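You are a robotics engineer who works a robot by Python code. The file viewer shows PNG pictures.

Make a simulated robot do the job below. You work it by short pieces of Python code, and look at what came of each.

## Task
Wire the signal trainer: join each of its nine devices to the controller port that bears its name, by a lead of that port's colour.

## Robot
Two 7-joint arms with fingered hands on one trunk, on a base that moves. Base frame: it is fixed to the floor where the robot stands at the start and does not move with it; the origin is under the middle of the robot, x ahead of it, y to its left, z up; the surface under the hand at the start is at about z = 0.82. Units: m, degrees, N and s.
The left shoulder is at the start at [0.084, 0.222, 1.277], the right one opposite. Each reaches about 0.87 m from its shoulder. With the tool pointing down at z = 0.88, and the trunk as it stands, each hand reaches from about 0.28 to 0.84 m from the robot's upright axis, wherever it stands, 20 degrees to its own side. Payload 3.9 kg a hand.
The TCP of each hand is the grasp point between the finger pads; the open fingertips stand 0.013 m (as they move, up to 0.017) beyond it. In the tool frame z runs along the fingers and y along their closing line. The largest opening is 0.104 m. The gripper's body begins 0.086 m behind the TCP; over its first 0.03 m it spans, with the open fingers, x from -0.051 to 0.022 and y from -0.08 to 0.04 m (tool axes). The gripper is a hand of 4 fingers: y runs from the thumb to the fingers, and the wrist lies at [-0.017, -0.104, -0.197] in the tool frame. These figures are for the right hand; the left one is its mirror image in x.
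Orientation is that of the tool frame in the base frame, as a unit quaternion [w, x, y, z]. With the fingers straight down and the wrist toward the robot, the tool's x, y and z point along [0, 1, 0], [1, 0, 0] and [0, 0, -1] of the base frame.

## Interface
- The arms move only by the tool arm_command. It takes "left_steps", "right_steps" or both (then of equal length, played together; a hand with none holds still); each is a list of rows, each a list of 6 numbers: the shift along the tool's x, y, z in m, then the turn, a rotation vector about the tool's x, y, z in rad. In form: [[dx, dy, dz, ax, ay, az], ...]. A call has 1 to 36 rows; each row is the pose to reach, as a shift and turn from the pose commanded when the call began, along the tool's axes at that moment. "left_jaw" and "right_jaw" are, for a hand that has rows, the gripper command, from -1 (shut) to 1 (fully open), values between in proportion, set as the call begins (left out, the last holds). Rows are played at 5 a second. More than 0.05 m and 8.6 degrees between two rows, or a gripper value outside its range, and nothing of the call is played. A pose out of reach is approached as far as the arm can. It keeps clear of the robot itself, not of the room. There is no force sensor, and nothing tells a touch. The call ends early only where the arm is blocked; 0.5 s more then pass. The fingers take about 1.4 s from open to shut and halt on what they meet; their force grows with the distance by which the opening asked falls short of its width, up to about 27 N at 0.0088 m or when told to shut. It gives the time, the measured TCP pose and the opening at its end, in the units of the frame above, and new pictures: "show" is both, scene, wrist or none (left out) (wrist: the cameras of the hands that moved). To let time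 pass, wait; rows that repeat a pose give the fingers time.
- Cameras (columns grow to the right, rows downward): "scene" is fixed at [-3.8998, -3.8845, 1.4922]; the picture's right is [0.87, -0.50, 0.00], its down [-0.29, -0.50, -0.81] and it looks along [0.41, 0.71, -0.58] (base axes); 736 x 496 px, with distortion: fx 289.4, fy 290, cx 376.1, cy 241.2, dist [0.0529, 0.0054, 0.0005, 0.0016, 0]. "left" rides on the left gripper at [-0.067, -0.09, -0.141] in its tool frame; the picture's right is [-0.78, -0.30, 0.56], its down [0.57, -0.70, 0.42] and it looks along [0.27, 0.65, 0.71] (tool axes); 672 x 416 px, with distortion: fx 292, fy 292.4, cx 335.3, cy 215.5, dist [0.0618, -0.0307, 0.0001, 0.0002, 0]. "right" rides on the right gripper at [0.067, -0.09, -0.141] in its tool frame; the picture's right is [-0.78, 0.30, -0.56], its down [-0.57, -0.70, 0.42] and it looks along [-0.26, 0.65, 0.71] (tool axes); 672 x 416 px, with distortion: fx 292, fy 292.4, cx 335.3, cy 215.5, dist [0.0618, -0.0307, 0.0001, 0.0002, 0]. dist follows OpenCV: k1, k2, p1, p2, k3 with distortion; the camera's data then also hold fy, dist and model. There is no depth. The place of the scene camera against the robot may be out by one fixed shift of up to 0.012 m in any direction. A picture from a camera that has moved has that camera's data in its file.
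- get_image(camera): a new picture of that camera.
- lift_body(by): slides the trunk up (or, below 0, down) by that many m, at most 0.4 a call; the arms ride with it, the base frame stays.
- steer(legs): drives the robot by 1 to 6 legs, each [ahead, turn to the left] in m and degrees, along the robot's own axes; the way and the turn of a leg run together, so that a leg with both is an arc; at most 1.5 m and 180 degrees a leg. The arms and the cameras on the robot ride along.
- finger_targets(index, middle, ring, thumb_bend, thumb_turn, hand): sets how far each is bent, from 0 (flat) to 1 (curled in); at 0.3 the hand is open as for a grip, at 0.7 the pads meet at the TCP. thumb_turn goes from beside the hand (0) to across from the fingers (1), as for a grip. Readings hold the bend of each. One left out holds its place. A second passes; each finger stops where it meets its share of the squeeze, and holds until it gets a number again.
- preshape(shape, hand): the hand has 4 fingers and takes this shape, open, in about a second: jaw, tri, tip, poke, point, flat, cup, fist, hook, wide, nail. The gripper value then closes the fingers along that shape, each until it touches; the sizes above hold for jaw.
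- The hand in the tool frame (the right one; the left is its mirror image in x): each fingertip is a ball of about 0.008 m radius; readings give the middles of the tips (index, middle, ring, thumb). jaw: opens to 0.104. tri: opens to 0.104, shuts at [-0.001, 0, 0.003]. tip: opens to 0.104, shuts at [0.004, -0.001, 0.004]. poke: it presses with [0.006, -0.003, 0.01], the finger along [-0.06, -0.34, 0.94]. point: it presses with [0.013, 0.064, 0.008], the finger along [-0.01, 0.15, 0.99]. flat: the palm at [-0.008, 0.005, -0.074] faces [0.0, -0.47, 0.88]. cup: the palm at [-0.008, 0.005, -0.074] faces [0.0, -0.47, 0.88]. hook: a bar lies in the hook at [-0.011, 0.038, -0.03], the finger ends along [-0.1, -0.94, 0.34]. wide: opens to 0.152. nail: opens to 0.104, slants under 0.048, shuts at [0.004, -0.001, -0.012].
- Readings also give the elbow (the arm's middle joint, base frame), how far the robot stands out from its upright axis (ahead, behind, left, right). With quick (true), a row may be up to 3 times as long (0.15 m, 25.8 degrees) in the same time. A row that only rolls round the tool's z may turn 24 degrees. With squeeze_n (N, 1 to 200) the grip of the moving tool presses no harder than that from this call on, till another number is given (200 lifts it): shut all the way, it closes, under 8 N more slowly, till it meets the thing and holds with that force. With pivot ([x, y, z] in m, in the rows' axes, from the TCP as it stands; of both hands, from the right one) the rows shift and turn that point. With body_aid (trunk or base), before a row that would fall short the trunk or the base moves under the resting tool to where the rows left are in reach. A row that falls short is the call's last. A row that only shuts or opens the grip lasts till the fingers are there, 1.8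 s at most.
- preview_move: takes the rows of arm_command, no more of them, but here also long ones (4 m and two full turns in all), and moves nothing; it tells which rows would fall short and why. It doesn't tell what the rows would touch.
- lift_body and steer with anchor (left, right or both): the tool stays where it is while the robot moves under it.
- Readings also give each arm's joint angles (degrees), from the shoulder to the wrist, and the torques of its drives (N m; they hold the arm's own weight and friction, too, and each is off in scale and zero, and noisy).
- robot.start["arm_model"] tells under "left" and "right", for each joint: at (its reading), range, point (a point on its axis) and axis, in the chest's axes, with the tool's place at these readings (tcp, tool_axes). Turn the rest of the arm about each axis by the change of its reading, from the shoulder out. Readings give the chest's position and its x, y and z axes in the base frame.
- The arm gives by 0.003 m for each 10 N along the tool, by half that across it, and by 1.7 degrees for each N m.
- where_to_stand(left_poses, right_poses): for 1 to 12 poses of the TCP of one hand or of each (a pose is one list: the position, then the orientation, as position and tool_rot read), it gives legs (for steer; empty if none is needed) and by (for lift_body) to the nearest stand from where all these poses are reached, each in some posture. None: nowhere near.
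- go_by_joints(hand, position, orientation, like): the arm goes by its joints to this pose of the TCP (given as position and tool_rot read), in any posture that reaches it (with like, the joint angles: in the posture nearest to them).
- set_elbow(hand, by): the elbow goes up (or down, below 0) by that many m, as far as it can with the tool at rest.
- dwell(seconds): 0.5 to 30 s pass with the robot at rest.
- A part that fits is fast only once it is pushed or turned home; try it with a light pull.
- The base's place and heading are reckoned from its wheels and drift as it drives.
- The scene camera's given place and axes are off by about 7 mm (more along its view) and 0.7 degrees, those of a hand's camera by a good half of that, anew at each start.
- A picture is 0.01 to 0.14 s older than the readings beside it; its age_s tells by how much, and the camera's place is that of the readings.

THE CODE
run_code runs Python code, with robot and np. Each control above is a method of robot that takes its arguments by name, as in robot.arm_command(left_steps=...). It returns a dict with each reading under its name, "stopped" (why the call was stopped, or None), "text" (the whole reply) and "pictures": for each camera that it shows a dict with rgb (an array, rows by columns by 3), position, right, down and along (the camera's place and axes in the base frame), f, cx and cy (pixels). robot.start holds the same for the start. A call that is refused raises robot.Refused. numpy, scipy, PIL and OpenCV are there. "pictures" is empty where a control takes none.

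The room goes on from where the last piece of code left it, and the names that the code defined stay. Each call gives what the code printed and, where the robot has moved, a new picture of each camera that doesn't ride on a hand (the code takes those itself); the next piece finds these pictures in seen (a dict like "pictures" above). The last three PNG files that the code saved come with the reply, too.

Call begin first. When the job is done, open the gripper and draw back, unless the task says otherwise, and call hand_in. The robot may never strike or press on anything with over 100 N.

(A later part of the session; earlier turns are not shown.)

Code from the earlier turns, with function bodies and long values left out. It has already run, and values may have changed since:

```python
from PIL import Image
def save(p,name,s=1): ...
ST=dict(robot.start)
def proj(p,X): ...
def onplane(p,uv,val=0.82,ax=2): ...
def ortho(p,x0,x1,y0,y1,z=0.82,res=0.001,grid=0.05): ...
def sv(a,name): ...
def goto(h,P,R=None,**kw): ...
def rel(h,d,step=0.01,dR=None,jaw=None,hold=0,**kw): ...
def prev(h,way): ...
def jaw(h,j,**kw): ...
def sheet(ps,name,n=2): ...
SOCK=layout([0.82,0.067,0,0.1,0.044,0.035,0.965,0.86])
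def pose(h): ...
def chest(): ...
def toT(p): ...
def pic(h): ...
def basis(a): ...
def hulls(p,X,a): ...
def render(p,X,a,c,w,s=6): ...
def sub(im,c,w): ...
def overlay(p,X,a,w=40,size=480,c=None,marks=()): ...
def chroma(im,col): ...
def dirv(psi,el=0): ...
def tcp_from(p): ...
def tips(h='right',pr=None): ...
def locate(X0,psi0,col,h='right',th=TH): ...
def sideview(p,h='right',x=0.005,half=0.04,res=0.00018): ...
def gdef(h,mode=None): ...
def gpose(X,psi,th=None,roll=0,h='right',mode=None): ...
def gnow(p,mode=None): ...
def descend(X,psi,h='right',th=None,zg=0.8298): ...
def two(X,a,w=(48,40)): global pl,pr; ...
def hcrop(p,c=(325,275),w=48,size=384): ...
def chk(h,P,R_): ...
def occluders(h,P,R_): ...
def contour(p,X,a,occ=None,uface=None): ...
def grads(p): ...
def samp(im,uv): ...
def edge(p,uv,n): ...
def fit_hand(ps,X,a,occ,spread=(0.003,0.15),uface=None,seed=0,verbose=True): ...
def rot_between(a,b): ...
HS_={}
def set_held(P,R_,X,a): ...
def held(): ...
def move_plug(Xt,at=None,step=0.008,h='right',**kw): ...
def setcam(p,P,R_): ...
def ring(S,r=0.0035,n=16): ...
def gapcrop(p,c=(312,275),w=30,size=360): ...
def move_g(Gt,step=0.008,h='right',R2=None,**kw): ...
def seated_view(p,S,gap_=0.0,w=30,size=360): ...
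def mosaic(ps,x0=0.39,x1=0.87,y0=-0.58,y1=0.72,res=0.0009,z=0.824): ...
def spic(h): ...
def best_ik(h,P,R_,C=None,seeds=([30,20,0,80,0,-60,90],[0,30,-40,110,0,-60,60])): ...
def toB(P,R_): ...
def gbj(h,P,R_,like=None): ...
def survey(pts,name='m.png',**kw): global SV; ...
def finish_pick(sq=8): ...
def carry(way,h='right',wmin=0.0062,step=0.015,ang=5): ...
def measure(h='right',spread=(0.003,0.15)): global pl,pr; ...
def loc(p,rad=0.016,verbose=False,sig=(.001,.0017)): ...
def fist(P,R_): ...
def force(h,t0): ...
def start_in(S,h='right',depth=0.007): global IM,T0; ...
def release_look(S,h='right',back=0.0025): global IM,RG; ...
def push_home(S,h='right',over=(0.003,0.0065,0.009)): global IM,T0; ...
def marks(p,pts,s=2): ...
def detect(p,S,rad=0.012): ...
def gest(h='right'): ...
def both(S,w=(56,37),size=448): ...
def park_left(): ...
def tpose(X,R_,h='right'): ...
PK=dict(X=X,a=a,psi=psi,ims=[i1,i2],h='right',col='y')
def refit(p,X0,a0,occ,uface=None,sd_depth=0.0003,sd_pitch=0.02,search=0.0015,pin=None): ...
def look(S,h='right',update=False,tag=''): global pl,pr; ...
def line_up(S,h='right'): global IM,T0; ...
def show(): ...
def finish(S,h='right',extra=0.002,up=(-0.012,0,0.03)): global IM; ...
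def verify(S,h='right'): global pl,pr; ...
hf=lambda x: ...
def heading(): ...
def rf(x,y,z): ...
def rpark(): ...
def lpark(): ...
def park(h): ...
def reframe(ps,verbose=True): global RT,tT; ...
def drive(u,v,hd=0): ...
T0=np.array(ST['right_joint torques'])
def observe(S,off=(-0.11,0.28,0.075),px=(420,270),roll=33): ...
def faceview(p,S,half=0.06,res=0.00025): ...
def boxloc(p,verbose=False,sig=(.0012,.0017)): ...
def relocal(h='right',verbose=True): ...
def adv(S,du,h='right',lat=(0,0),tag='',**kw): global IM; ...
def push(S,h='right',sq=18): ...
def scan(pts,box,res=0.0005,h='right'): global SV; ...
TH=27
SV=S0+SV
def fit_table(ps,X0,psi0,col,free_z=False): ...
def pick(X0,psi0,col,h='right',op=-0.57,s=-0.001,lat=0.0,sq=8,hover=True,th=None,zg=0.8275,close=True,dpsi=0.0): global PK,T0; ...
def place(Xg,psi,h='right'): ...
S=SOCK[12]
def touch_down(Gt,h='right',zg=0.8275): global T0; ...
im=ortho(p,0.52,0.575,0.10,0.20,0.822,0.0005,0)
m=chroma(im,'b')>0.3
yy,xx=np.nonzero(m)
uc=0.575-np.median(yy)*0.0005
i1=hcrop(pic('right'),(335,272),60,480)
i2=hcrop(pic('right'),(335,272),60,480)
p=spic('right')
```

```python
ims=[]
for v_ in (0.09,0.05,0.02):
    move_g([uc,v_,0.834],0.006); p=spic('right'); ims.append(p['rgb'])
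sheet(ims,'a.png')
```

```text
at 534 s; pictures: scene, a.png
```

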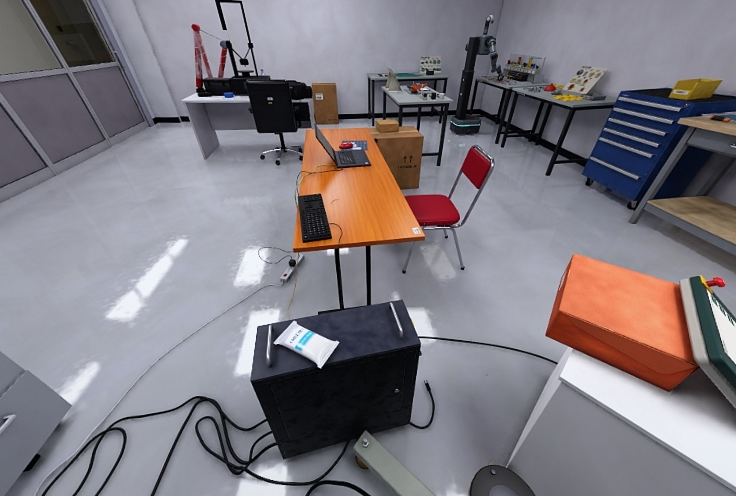

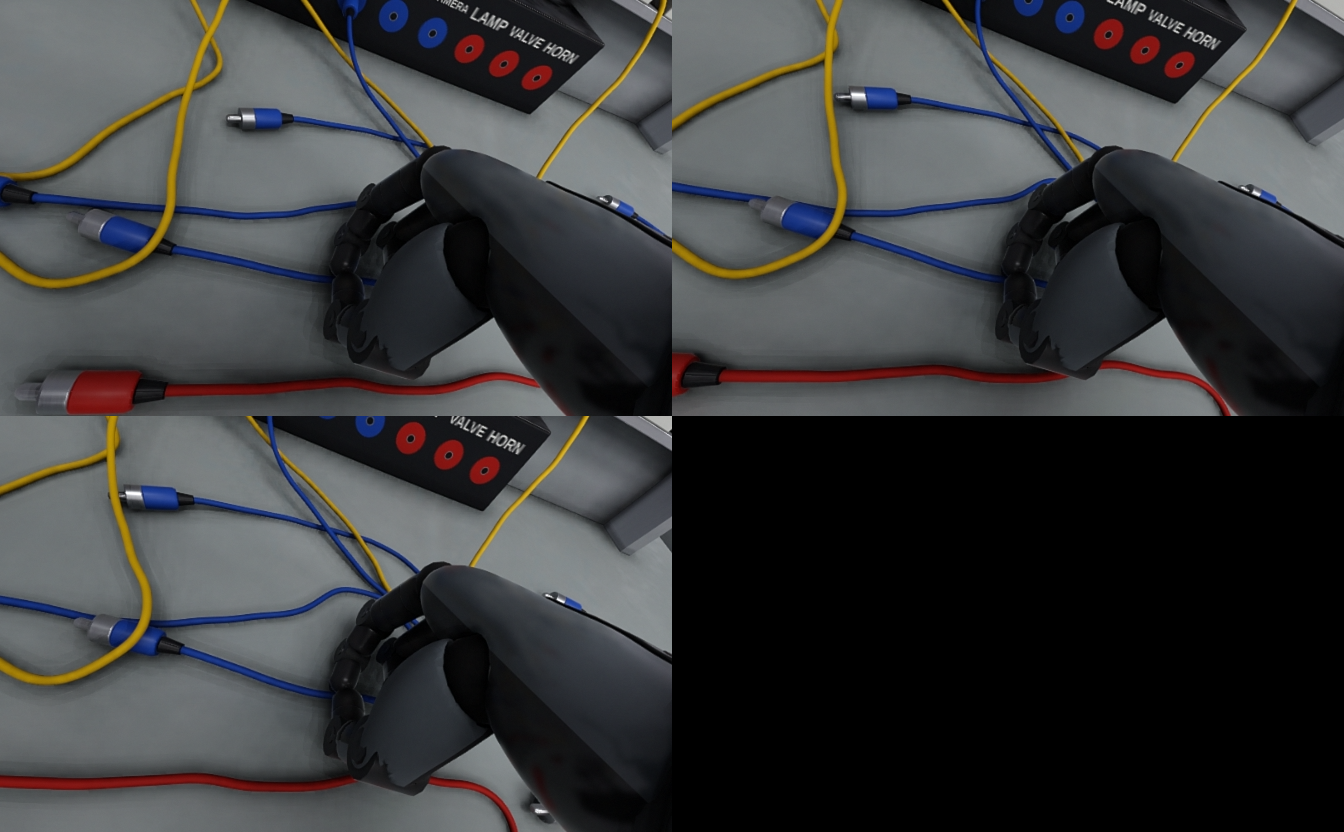

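```python
ims=[]
for v_ in (-0.01,-0.04):
    move_g([uc-0.002,v_,0.834],0.006); p=spic('right'); ims.append(p['rgb'])
sheet(ims,'a.png')
```

```text
at 539 s; pictures: scene, a.png
```

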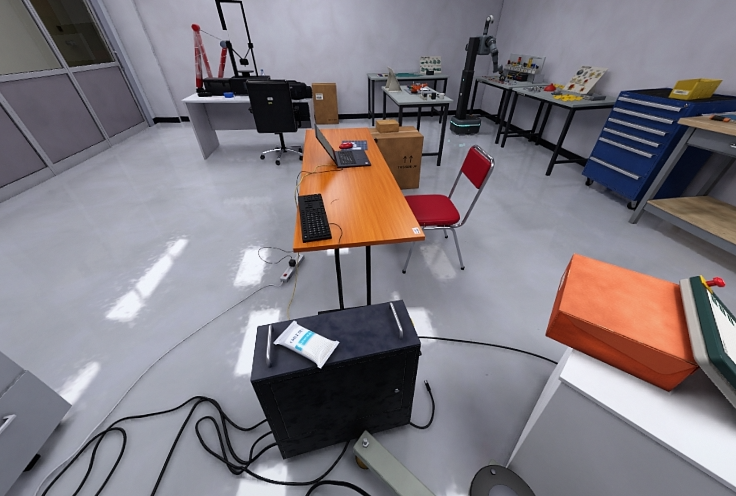

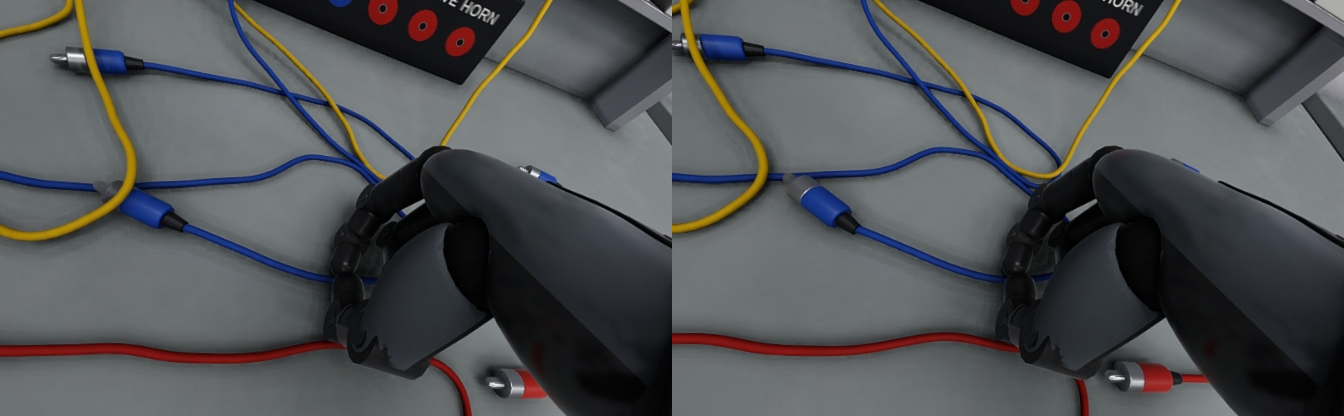

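```python
move_g([uc-0.004,-0.055,0.833],0.006); jaw('right',-0.62); rel('right',[0,0,0.04],step=0.01)
scan([([0.56,-0.03,0.91],80,20),([0.60,-0.16,0.95],90),([0.60,0.12,0.94],90)],(0.42,0.87,-0.25,0.45))
```

```text
at 546 s; pictures: scene, m.png
```

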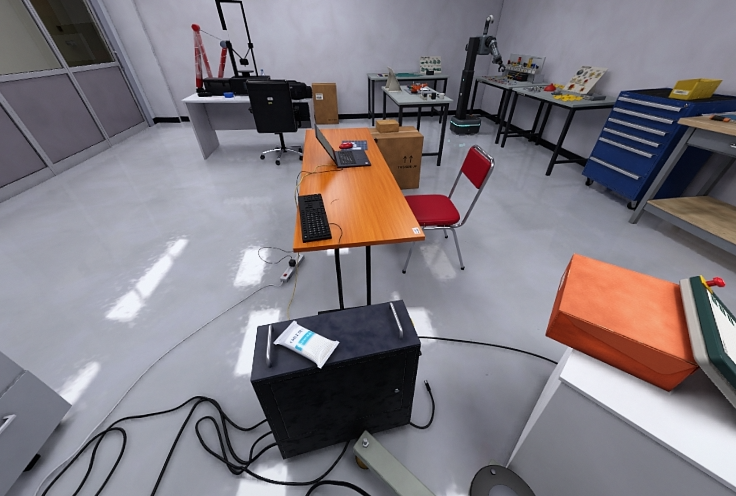

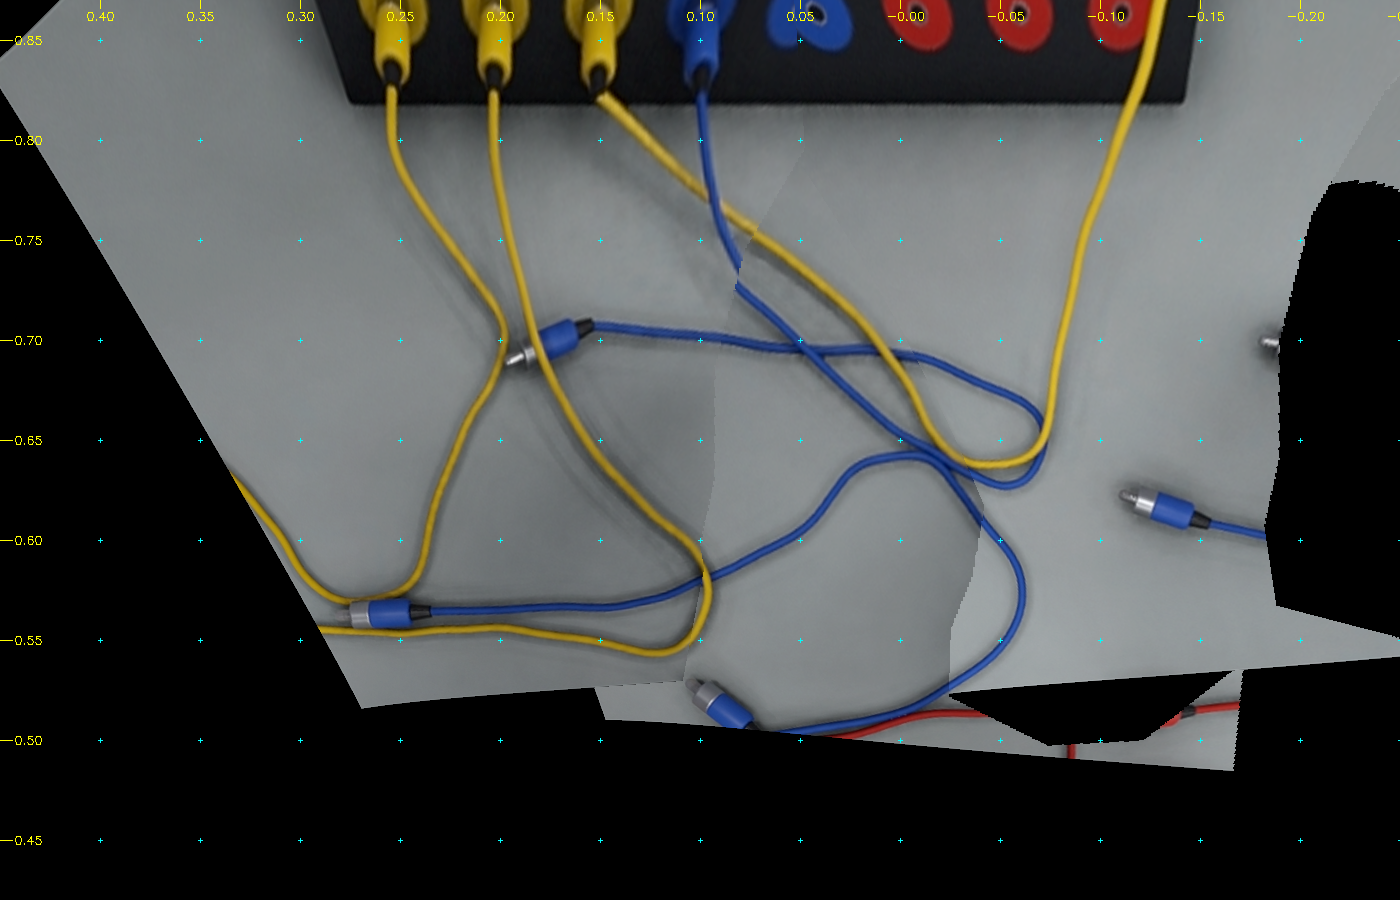

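```python
print(prev('right',[gpose([0.56,0.08,0.90],70),gpose([0.49,0.055,0.872],52),gpose([0.515,0.085,0.83],52)]))
scan([([0.56,0.08,0.90],70,27),([0.49,0.05,0.875],52,27)],(0.42,0.62,-0.05,0.22),0.00025); print(ST['right_joint angles']); save(SV[-1],'r.png',2)
```

```text
every row is in reach
right fingertips at the last pose, as now bent (base frame): [[0.517, -0.123, 0.829], [0.481, -0.116, 0.853], [0.46, -0.119, 0.852], [0.499, -0.091, 0.83]]
[-30.2, 50.8, -53.3, 125.9, -40.3, -64.0, 138.6]
at 549 s; pictures: scene, m.png, r.png
```

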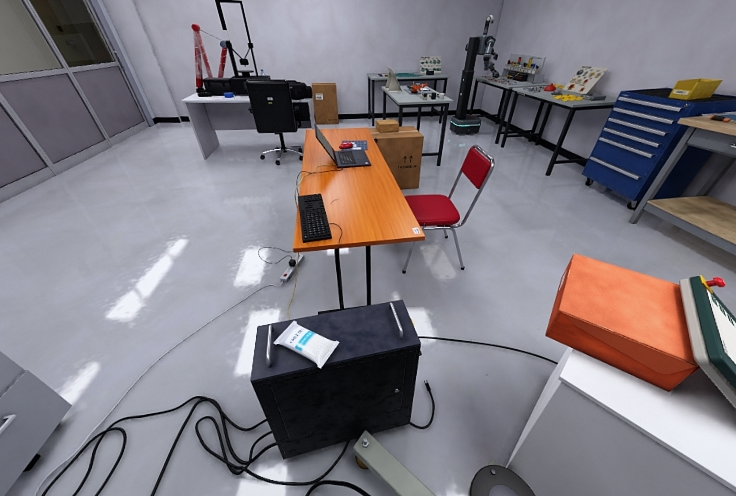

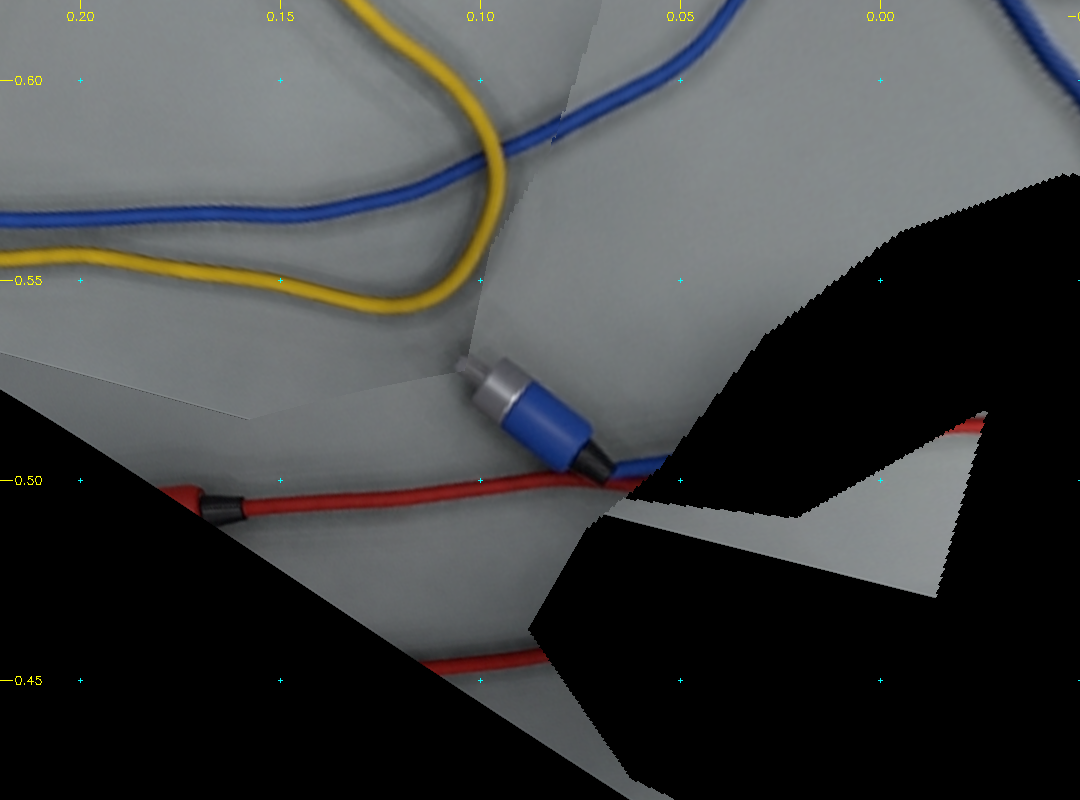

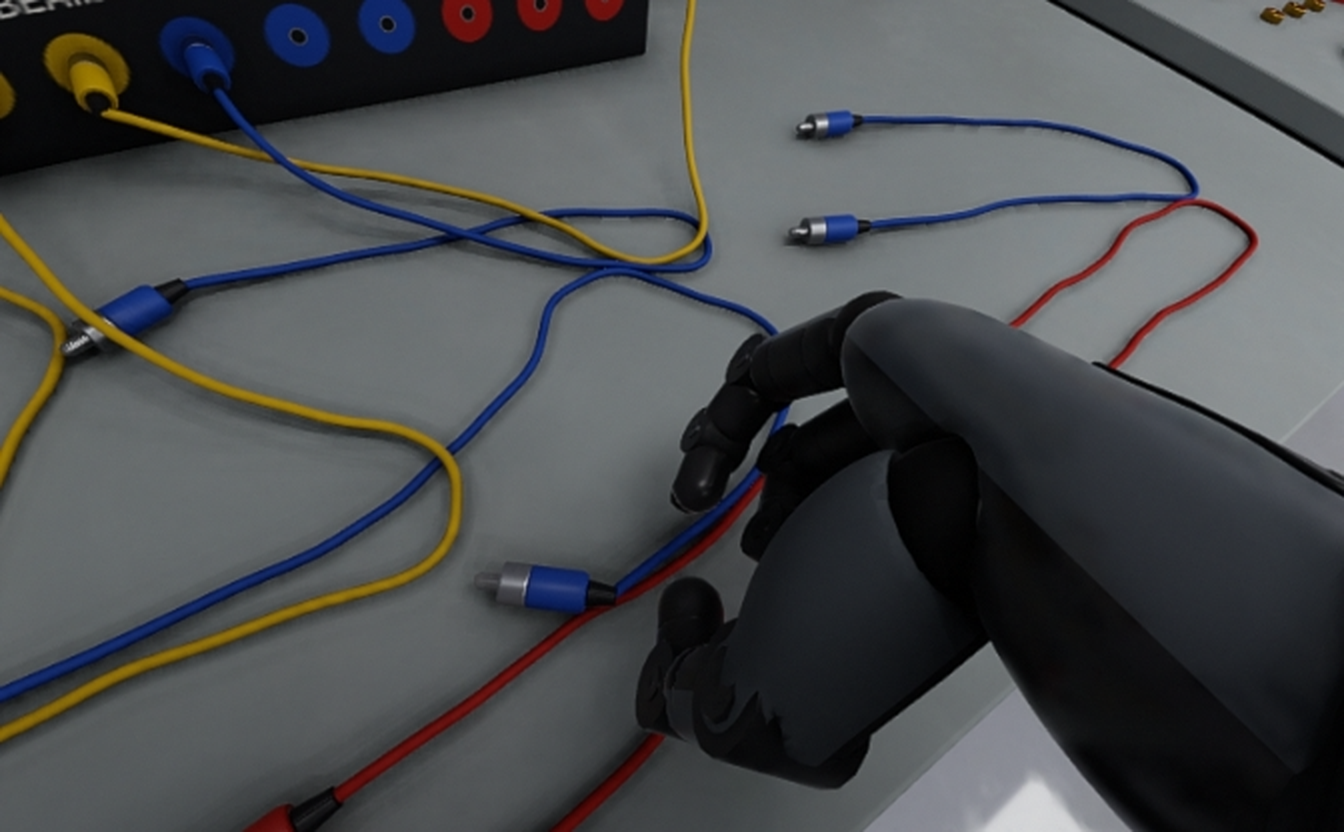

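```python
pick((0.513,0.084),52,'b',op=-0.6,s=0.002,hover=False); i1=PK['ims']
```

```text
2nd fit [0.3 0.6 0. ]
plug at [0.512  0.0839 0.8268] psi 51.9
  z 0.8275 read 0.8316 F [ 3.2  1.1 -9.6]
down [-23.  41. -57. 115. -40. -64. 138.]
width 0.009 0.0059 [0.0082, 0.008, -0.0117] [0.0003, -0.0158, -0.0128]
at 555 s; pictures: scene, a.png
```

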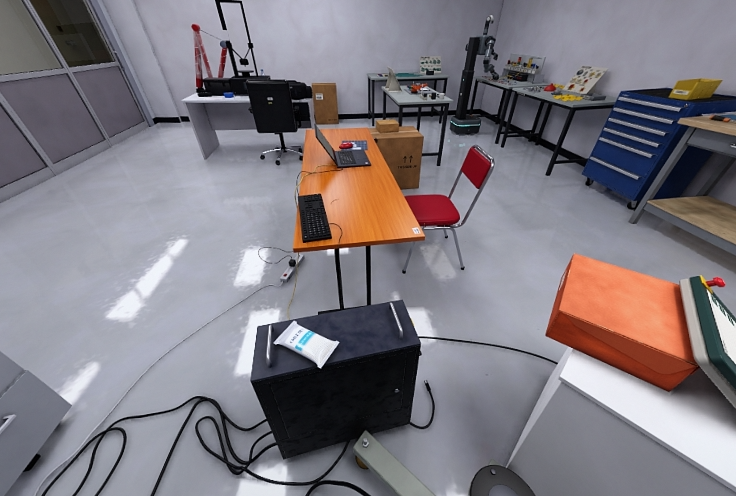

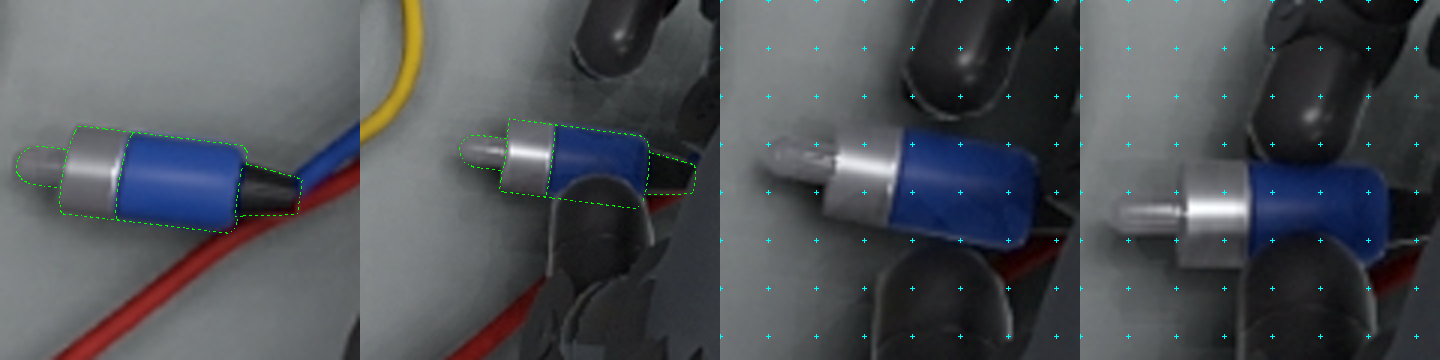

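```python
place((0.546,0.062),52); pick((0.546,0.062),55,'b',op=-0.6)
```

```text
Traceback (most recent call last):
  File "code89", line 2, in <module>
    place((0.546,0.062),52); pick((0.546,0.062),55,'b',op=-0.6)
                             ~~~~^^^^^^^^^^^^^^^^^^^^^^^^^^^^^^
  File "code79", line 9, in pick
    p=loc(pic(h)); X,a,psi=fit_table([p],(X0[0],X0[1],0.8268),psi0,col); ims=[overlay(p,X,a,45,360)]
                           ~~~~~~~~~^^^^^^^^^^^^^^^^^^^^^^^^^^^^^^^^^^^
  File "code78", line 7, in fit_table
    if not cs: raise Fail('no plug seen')
               ^^^^^^^^^^^^^^^^^^^^^^^^^^
Fail: no plug seen
at 560 s; pictures: scene
```

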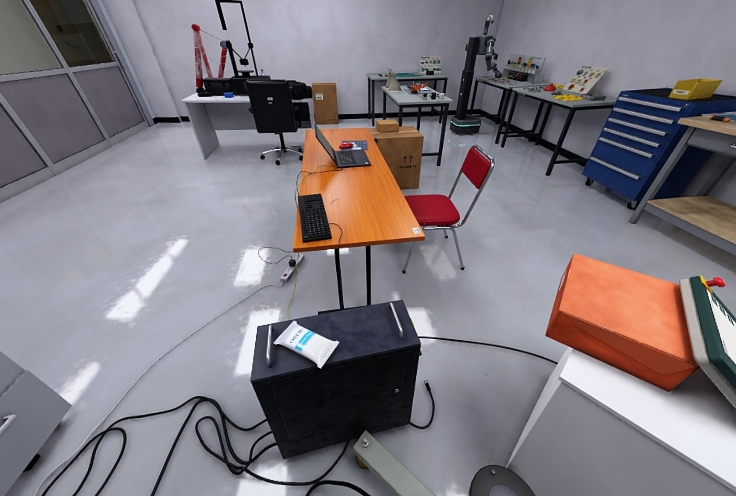

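```python
p=spic('right'); save(p,'r.png',2); sv(mosaic([p],0.42,0.66,-0.05,0.22,0.0003),'m.png')
```

```text
at 560 s; pictures: r.png, m.png
```

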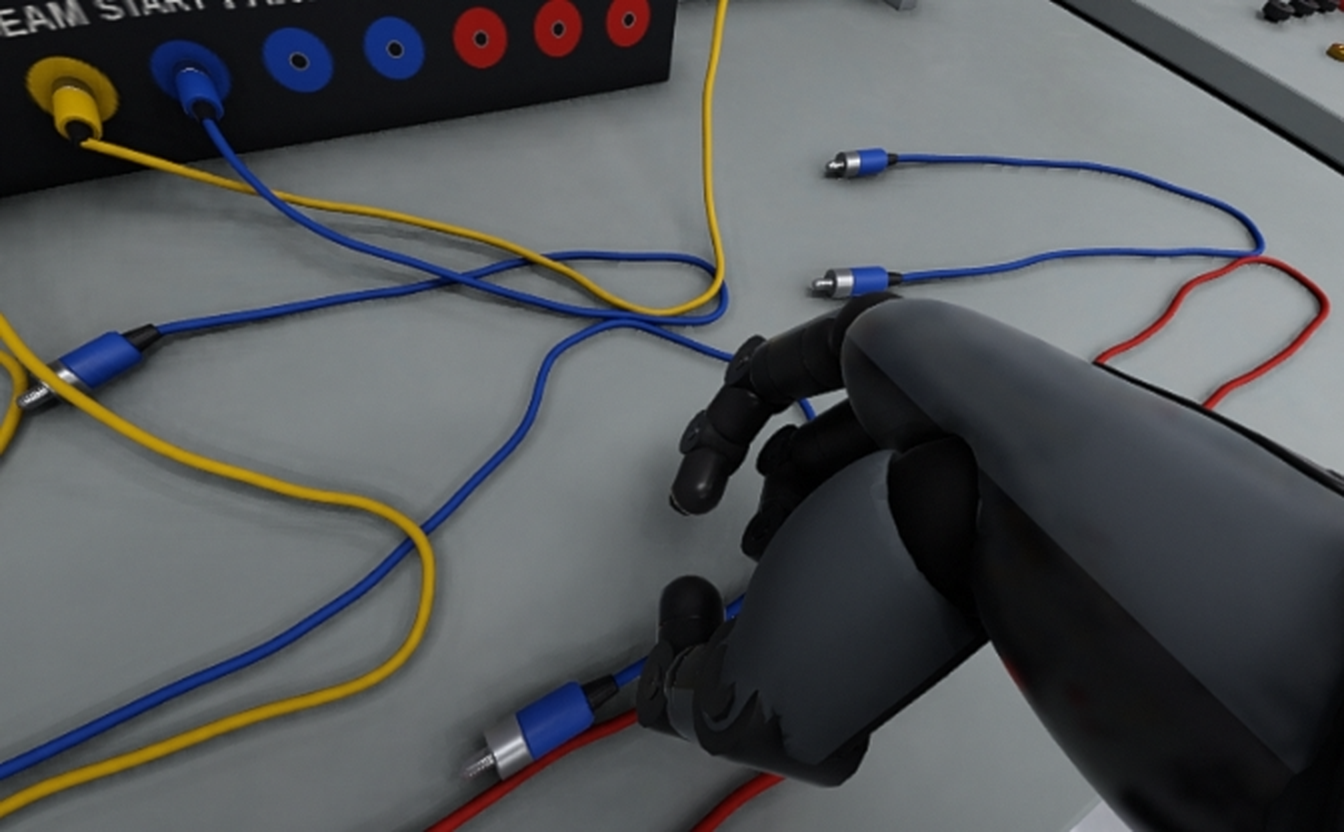

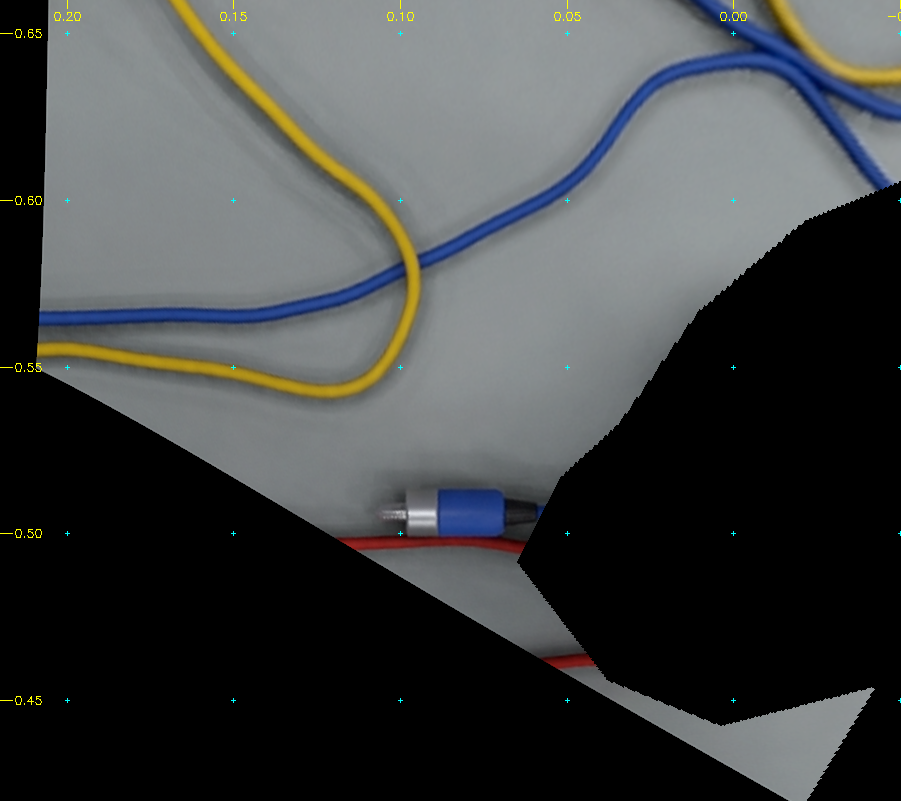

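```python
def approach(X0,psi0,col,h='right',op=-0.6,s=-0.001,lat=0.0,dpsi=0.0,hover=True):
    global PK
    a=dirv(psi0)
    if hover: goto(h,*gpose(np.array([X0[0],X0[1],0.872])-0.04*a,psi0+dpsi,TH,0,h),jaw=op)
    p=loc(pic(h)); X,a,psi=fit_table([p],(X0[0],X0[1],0.8268),psi0,col); ims=[overlay(p,X,a,45,360)]
    HS_['P'],HS_['R']=tcp_from(p); R2=gpose(X,psi+dpsi,TH,0,h)[1]; n=np.array([-a[1],a[0],0]); Gt=X+a*s+n*lat
    move_g([Gt[0],Gt[1],0.846],0.015,h,R2)
    p=loc(pic(h)); P,R_=tcp_from(p); HS_['P']=(HS_['P']+P)/2; p=setcam(p,HS_['P'],HS_['R'])
    X2,a2,q=refit(p,X,a,occluders(h,HS_['P'],HS_['R']),search=0.0012); X2=onplane(p,proj(p,X2),0.8268)
    if np.linalg.norm(X2-X)<0.0035 and q>0.6: Gt=Gt+(X2-X); X=X2
    print('plug at',X,'psi %.1f'%psi); PK=dict(X=X,a=a,psi=psi,ims=ims,h=h,col=col); return Gt
def slide_regrip(Gt,to,psi2=None,h='right',z1=0.8325):
    move_g([Gt[0],Gt[1],z1],0.005,h); jaw(h,-1,squeeze_n=5); print('light w',ST[h+'_width']); PK['ims'].append(hcrop(pic(h),(335,272),45,360))
    move_g([Gt[0],Gt[1],z1+0.002],0.005,h)
    move_g([to[0],to[1],z1+0.002],0.006,h,None if psi2 is None else gpose([0,0,0],psi2,TH,0,h)[1]); move_g([to[0],to[1],0.8315],0.004,h)
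    jaw(h,-0.66); move_g([to[0],to[1],0.8268],0.004,h); print('read %.4f'%(pose(h)[0]+pose(h)[1]@gdef(h)[0])[2]); PK['ims'].append(hcrop(pic(h),(335,272),45,360)); finish_pick(8)
Gt=approach((0.506,0.079),90,'b',dpsi=-10)
slide_regrip(Gt,(0.545,0.062),70)
```

```text
plug at [0.5061 0.0782 0.8268] psi 89.8
light w 0.0082
read 0.8286
width 0.0121 0.0074 [0.0084, 0.0095, -0.0115] [-0.0004, -0.0153, -0.0127]
at 572 s; pictures: scene, a.png
```

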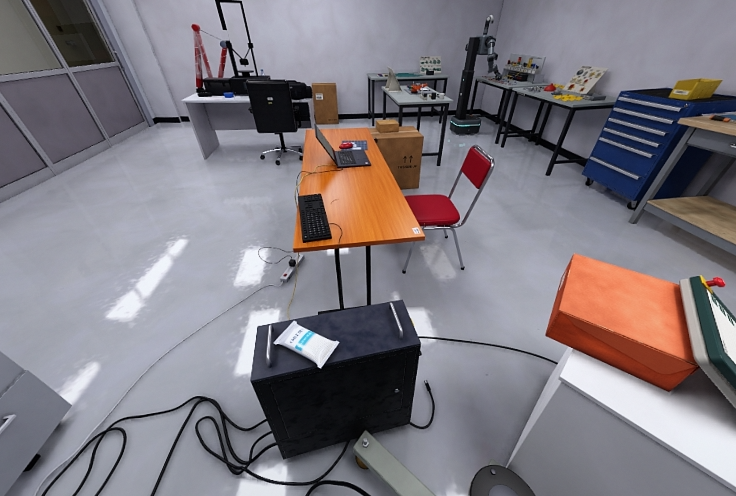

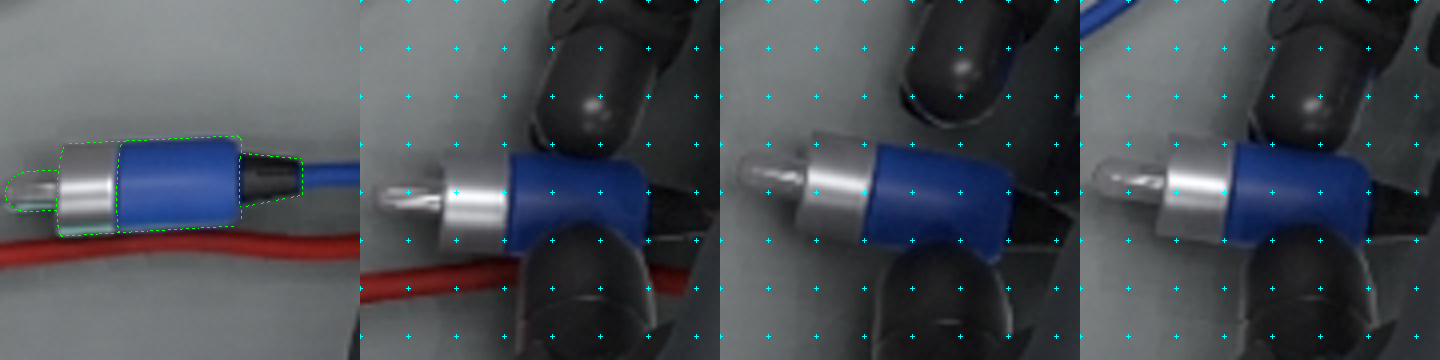

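```python
S=SOCK[13]
def station(S,way,h='right'):
    if carry(way,h,wmin=0.0052):
        observe(S); measure(h)
        a=np.array(Image.open('a.png')); b=np.array(Image.open('b.png')); sv(np.vstack([a[130:550],b]),'a.png'); import os; os.remove('b.png'); os.remove('c.png')
station(S,[([0.56,0.06,0.89],65,5),([0.66,0.06,0.93],30,20),([0.748,0.067,0.90],0,20),([0.748,0.067,0.866],-2,20)])
```

```text
[0.56, 0.06, 0.89] 0.0073 [-16  57 -51 129 -15 -59 123]
[0.66, 0.06, 0.93] 0.0073 [  0  38 -40 123   8 -89 135]
[0.748, 0.067, 0.9] 0.0073 [ 14  20 -38  97   4 -95 156]
[0.748, 0.067, 0.866] 0.0073 [ 13  17 -37  91   0 -91 158]
obs [0.7744 0.2018 0.9155] zmin 0.897 umax 0.820 gap 0.083
left [ 25.  16. -22.  63. 119. -58. -96.]
right loc [13, 14, 15, 16] [-0.4  0.5  2.  -1.5  0.2  2. ] res 0.09
left loc [5, 14, 15] [-1.2 -0.9  0.2  1.3 -0.3  1.5] res 0.14
 plug [0.7515 0.0666 0.8627] yaw 1.1 pitch 2.7 tip [0.7759 0.067  0.8639] [(177, 204), (93, 104)] rms 0.51 sd [0.0521 0.0477 0.0875 0.1818 0.3653]
  in grip (along,side,down) mm [ 0.8511 -1.1739  3.0624] angles [-4.0497 -1.2993]
at 582 s; pictures: scene, a.png
```

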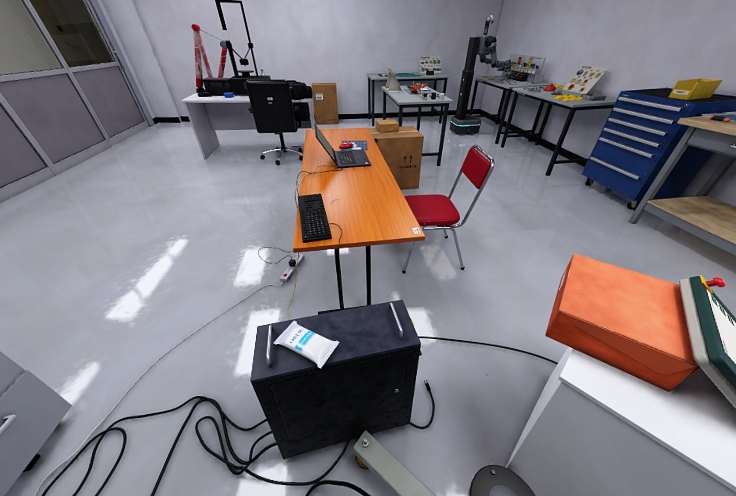

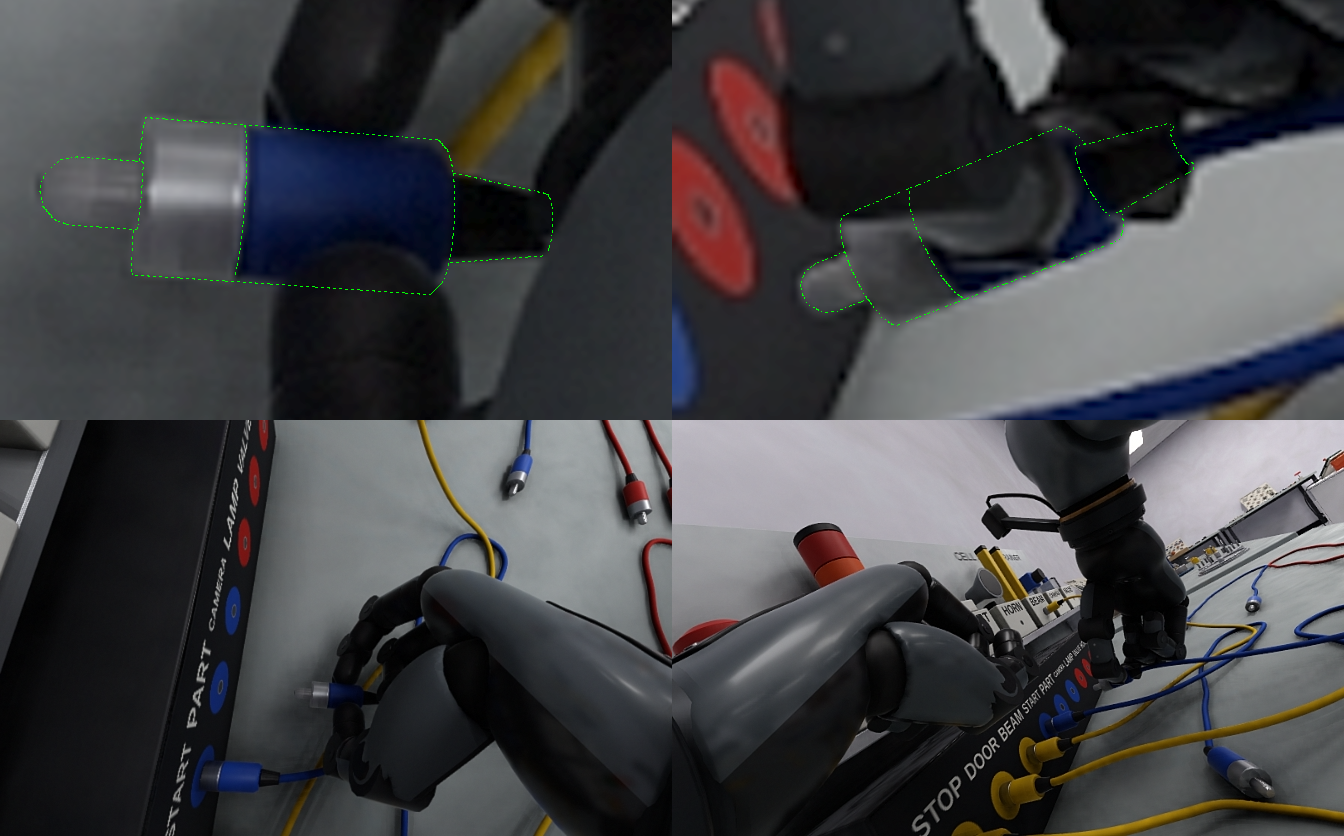

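```python
print(S)
line_up(S)
if push(S): finish(S)
```

```text
[0.82  0.067 0.86 ]
pre lm [4] slip [-0.1 -0.   0. ] yaw 0.8 pitch -0.0 tipc-sock [-8.6  1.2  0.2] gap 14.6 w 0.0079 q 0.89
pre lm [4] slip [ 0.  0. -0.] yaw 0.0 pitch 0.0 tipc-sock [-8.9 -0.5  0.1] gap 14.9 w 0.0079 q 0.91
 cmd 3.0 F [ 4.  -0.2 -1.6] lm [4] slip [-0.3  0.1  0. ] yaw -1.9 pitch 0.1 tipc-sock [-1.8  0.1 -0.3] gap 7.8 w 0.0088 q 0.89
 cmd 6.0 F [ 5.9  0.9 -0.5] lm [4] slip [-1.3 -0.2  0.2] yaw 0.8 pitch 0.0 tipc-sock [-0.6 -0.  -0.7] gap 6.6 w 0.0079 q 0.85
 cmd 8.5 F [8.  1.6 0.3] lm [4] slip [-0.6 -0.2  0.1] yaw 1.9 pitch -0.1 tipc-sock [ 0.4 -0.1 -0.4] gap 5.6 w 0.0068 q 0.82
 cmd 11.0 F [9.6 2.4 0.1] lm [4] slip [-0.2 -0.1  0. ] yaw 1.0 pitch -0.1 tipc-sock [ 0.9 -0.1 -0.9] gap 5.1 w 0.0068 q 0.80
 cmd 13.5 F [12.9  2.2  0.3] lm [4] slip [-0.9 -0.1  0.1] yaw 1.9 pitch -0.2 tipc-sock [ 1.7 -0.1 -0.5] gap 4.3 w 0.0068 q 0.81
 cmd 16.0 F [9.8 2.8 1.3] lm [4] slip [ 0.4 -0.1 -0.1] yaw 1.8 pitch -0.2 tipc-sock [ 5.7 -0.   0.3] gap 0.3 w 0.0063 q 0.77
final F [12.6  2.7  1.2]
unloaded F [3.  1.8 1.5]
right loc [4, 14, 15] [ 0.7 -0.1  0.9 -1.5  0.5  0.7] res 0.06
left loc [5, 15] [-1.2 -0.2  0.1  0.2 -1.1  0.1] res 0.02
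VERIFY gap 0.3 mm, lateral [-0.4 -0. ] q 0.96
at 595 s; pictures: scene, a.png, b.png
```

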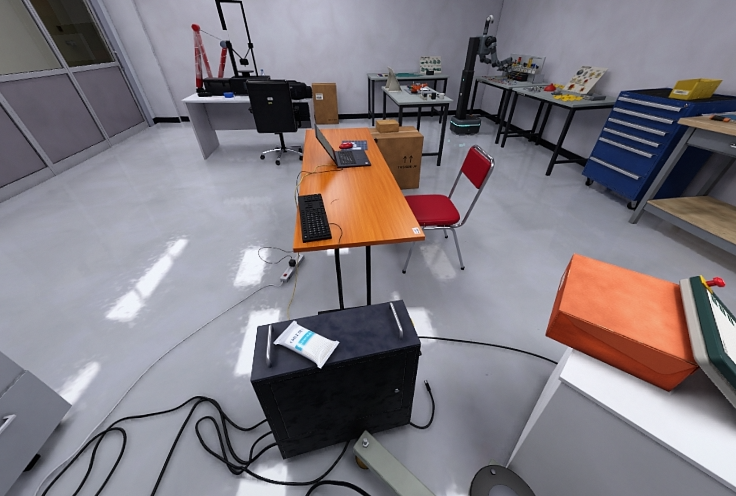

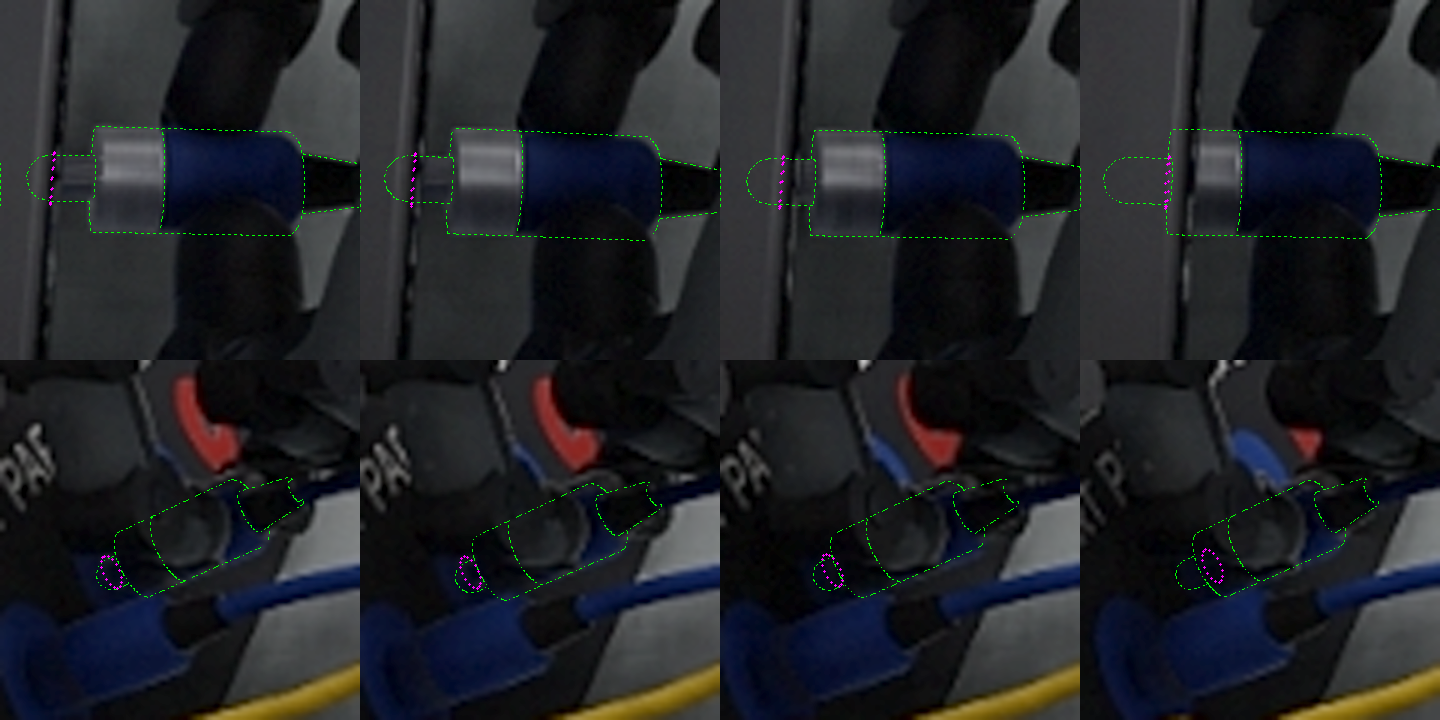

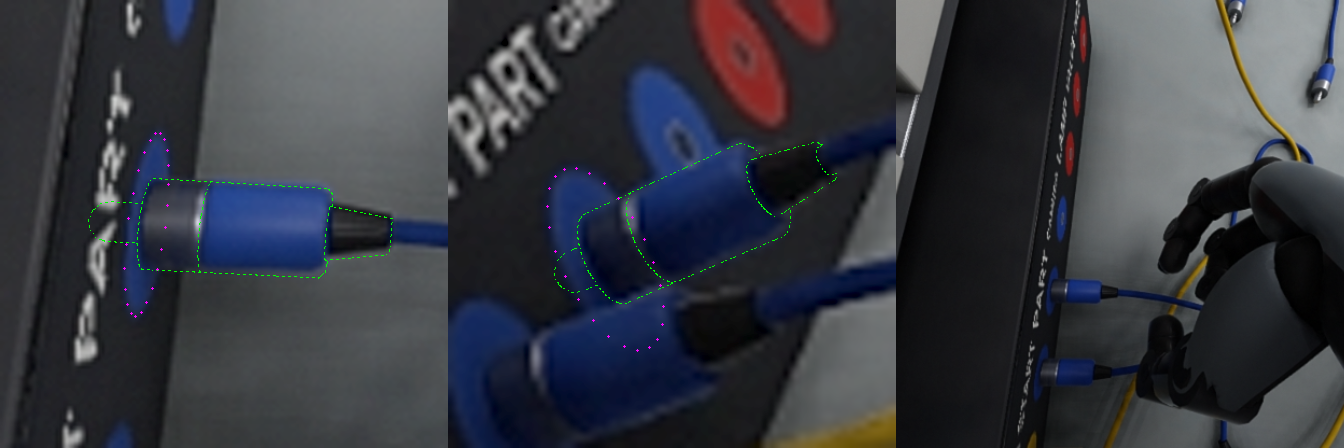

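```python
rel('right',[-0.04,0,0.03],step=0.03); park('left')
import inspect
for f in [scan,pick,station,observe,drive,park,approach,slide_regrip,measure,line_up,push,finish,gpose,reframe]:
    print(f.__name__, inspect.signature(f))
scan([([0.66,0.0,0.99],0),([0.66,-0.15,0.99],0),([0.66,-0.3,0.99],0)],(0.40,0.85,-0.5,0.35))
```

```text
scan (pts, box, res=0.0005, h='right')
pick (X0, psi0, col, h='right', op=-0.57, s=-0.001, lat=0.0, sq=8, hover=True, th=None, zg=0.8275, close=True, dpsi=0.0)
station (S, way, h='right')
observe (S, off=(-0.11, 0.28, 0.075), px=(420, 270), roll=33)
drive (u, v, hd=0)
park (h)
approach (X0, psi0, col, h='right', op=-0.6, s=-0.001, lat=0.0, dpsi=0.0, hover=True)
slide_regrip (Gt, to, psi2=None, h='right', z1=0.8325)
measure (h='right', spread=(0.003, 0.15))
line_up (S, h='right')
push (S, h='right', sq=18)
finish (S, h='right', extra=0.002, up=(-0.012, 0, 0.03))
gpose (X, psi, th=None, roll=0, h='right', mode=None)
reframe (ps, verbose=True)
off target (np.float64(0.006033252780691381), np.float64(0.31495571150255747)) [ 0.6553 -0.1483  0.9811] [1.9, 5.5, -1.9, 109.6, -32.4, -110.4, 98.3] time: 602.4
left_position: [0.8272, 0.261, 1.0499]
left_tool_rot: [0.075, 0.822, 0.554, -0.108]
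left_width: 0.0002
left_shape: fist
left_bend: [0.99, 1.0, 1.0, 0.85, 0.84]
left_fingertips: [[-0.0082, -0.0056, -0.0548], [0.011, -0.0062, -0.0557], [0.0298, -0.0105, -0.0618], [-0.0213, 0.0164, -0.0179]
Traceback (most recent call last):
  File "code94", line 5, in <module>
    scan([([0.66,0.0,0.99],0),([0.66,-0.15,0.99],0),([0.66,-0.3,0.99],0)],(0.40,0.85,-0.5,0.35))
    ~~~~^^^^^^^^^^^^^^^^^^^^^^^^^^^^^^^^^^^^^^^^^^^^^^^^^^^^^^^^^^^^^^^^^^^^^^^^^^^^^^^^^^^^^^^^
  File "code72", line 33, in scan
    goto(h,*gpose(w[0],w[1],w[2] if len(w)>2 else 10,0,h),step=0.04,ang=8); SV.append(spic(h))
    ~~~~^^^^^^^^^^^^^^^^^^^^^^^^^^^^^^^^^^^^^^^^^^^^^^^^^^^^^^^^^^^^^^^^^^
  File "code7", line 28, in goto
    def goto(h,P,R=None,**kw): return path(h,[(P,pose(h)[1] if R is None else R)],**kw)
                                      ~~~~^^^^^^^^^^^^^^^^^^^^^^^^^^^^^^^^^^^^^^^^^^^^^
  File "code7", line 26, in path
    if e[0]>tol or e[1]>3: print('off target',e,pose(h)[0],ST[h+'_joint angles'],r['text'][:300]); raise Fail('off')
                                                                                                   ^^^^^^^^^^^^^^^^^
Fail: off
at 602 s; pictures: scene
```

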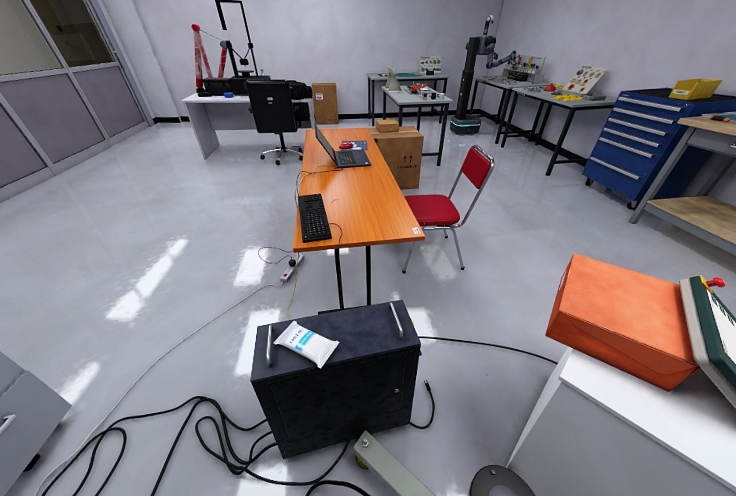

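```python
park('right')
print(pose('right')[0], pose('left')[0], chest())
drive(0.195,0.05,0)
ps=[pic('left'),pic('right')]
print(reframe(ps)); print(chest())
sheet([p['rgb'] for p in ps],'a.png') if False else None
save(ps[0],'a.png',2); save(ps[1],'b.png',2)
```

```text
[ 0.6781 -0.0362  1.0511] [0.6738 0.5454 1.0508] (array([0.2036, 0.2304, 1.3315]), array([[ 1.    , -0.0051,  0.0004],
       [ 0.0051,  1.    , -0.0001],
       [-0.0004,  0.    ,  1.    ]]))
drove [[0.0, -93.03], [0.18, 0.0], [0.0, 92.74]] None [0.1933 0.0533 1.3327] 0.2656077962342889
reframe [ 0.9123  1.4967 -0.2097] [8, 6] cost 1.6
stand [0.1942 0.0548 1.3327] heading 0.1
None
(array([0.1942, 0.0548, 1.3327]), array([[ 1.    , -0.001 , -0.0001],
       [ 0.001 ,  1.    ,  0.0002],
       [ 0.0001, -0.0002,  1.    ]]))
at 615 s; pictures: scene, a.png, b.png
```

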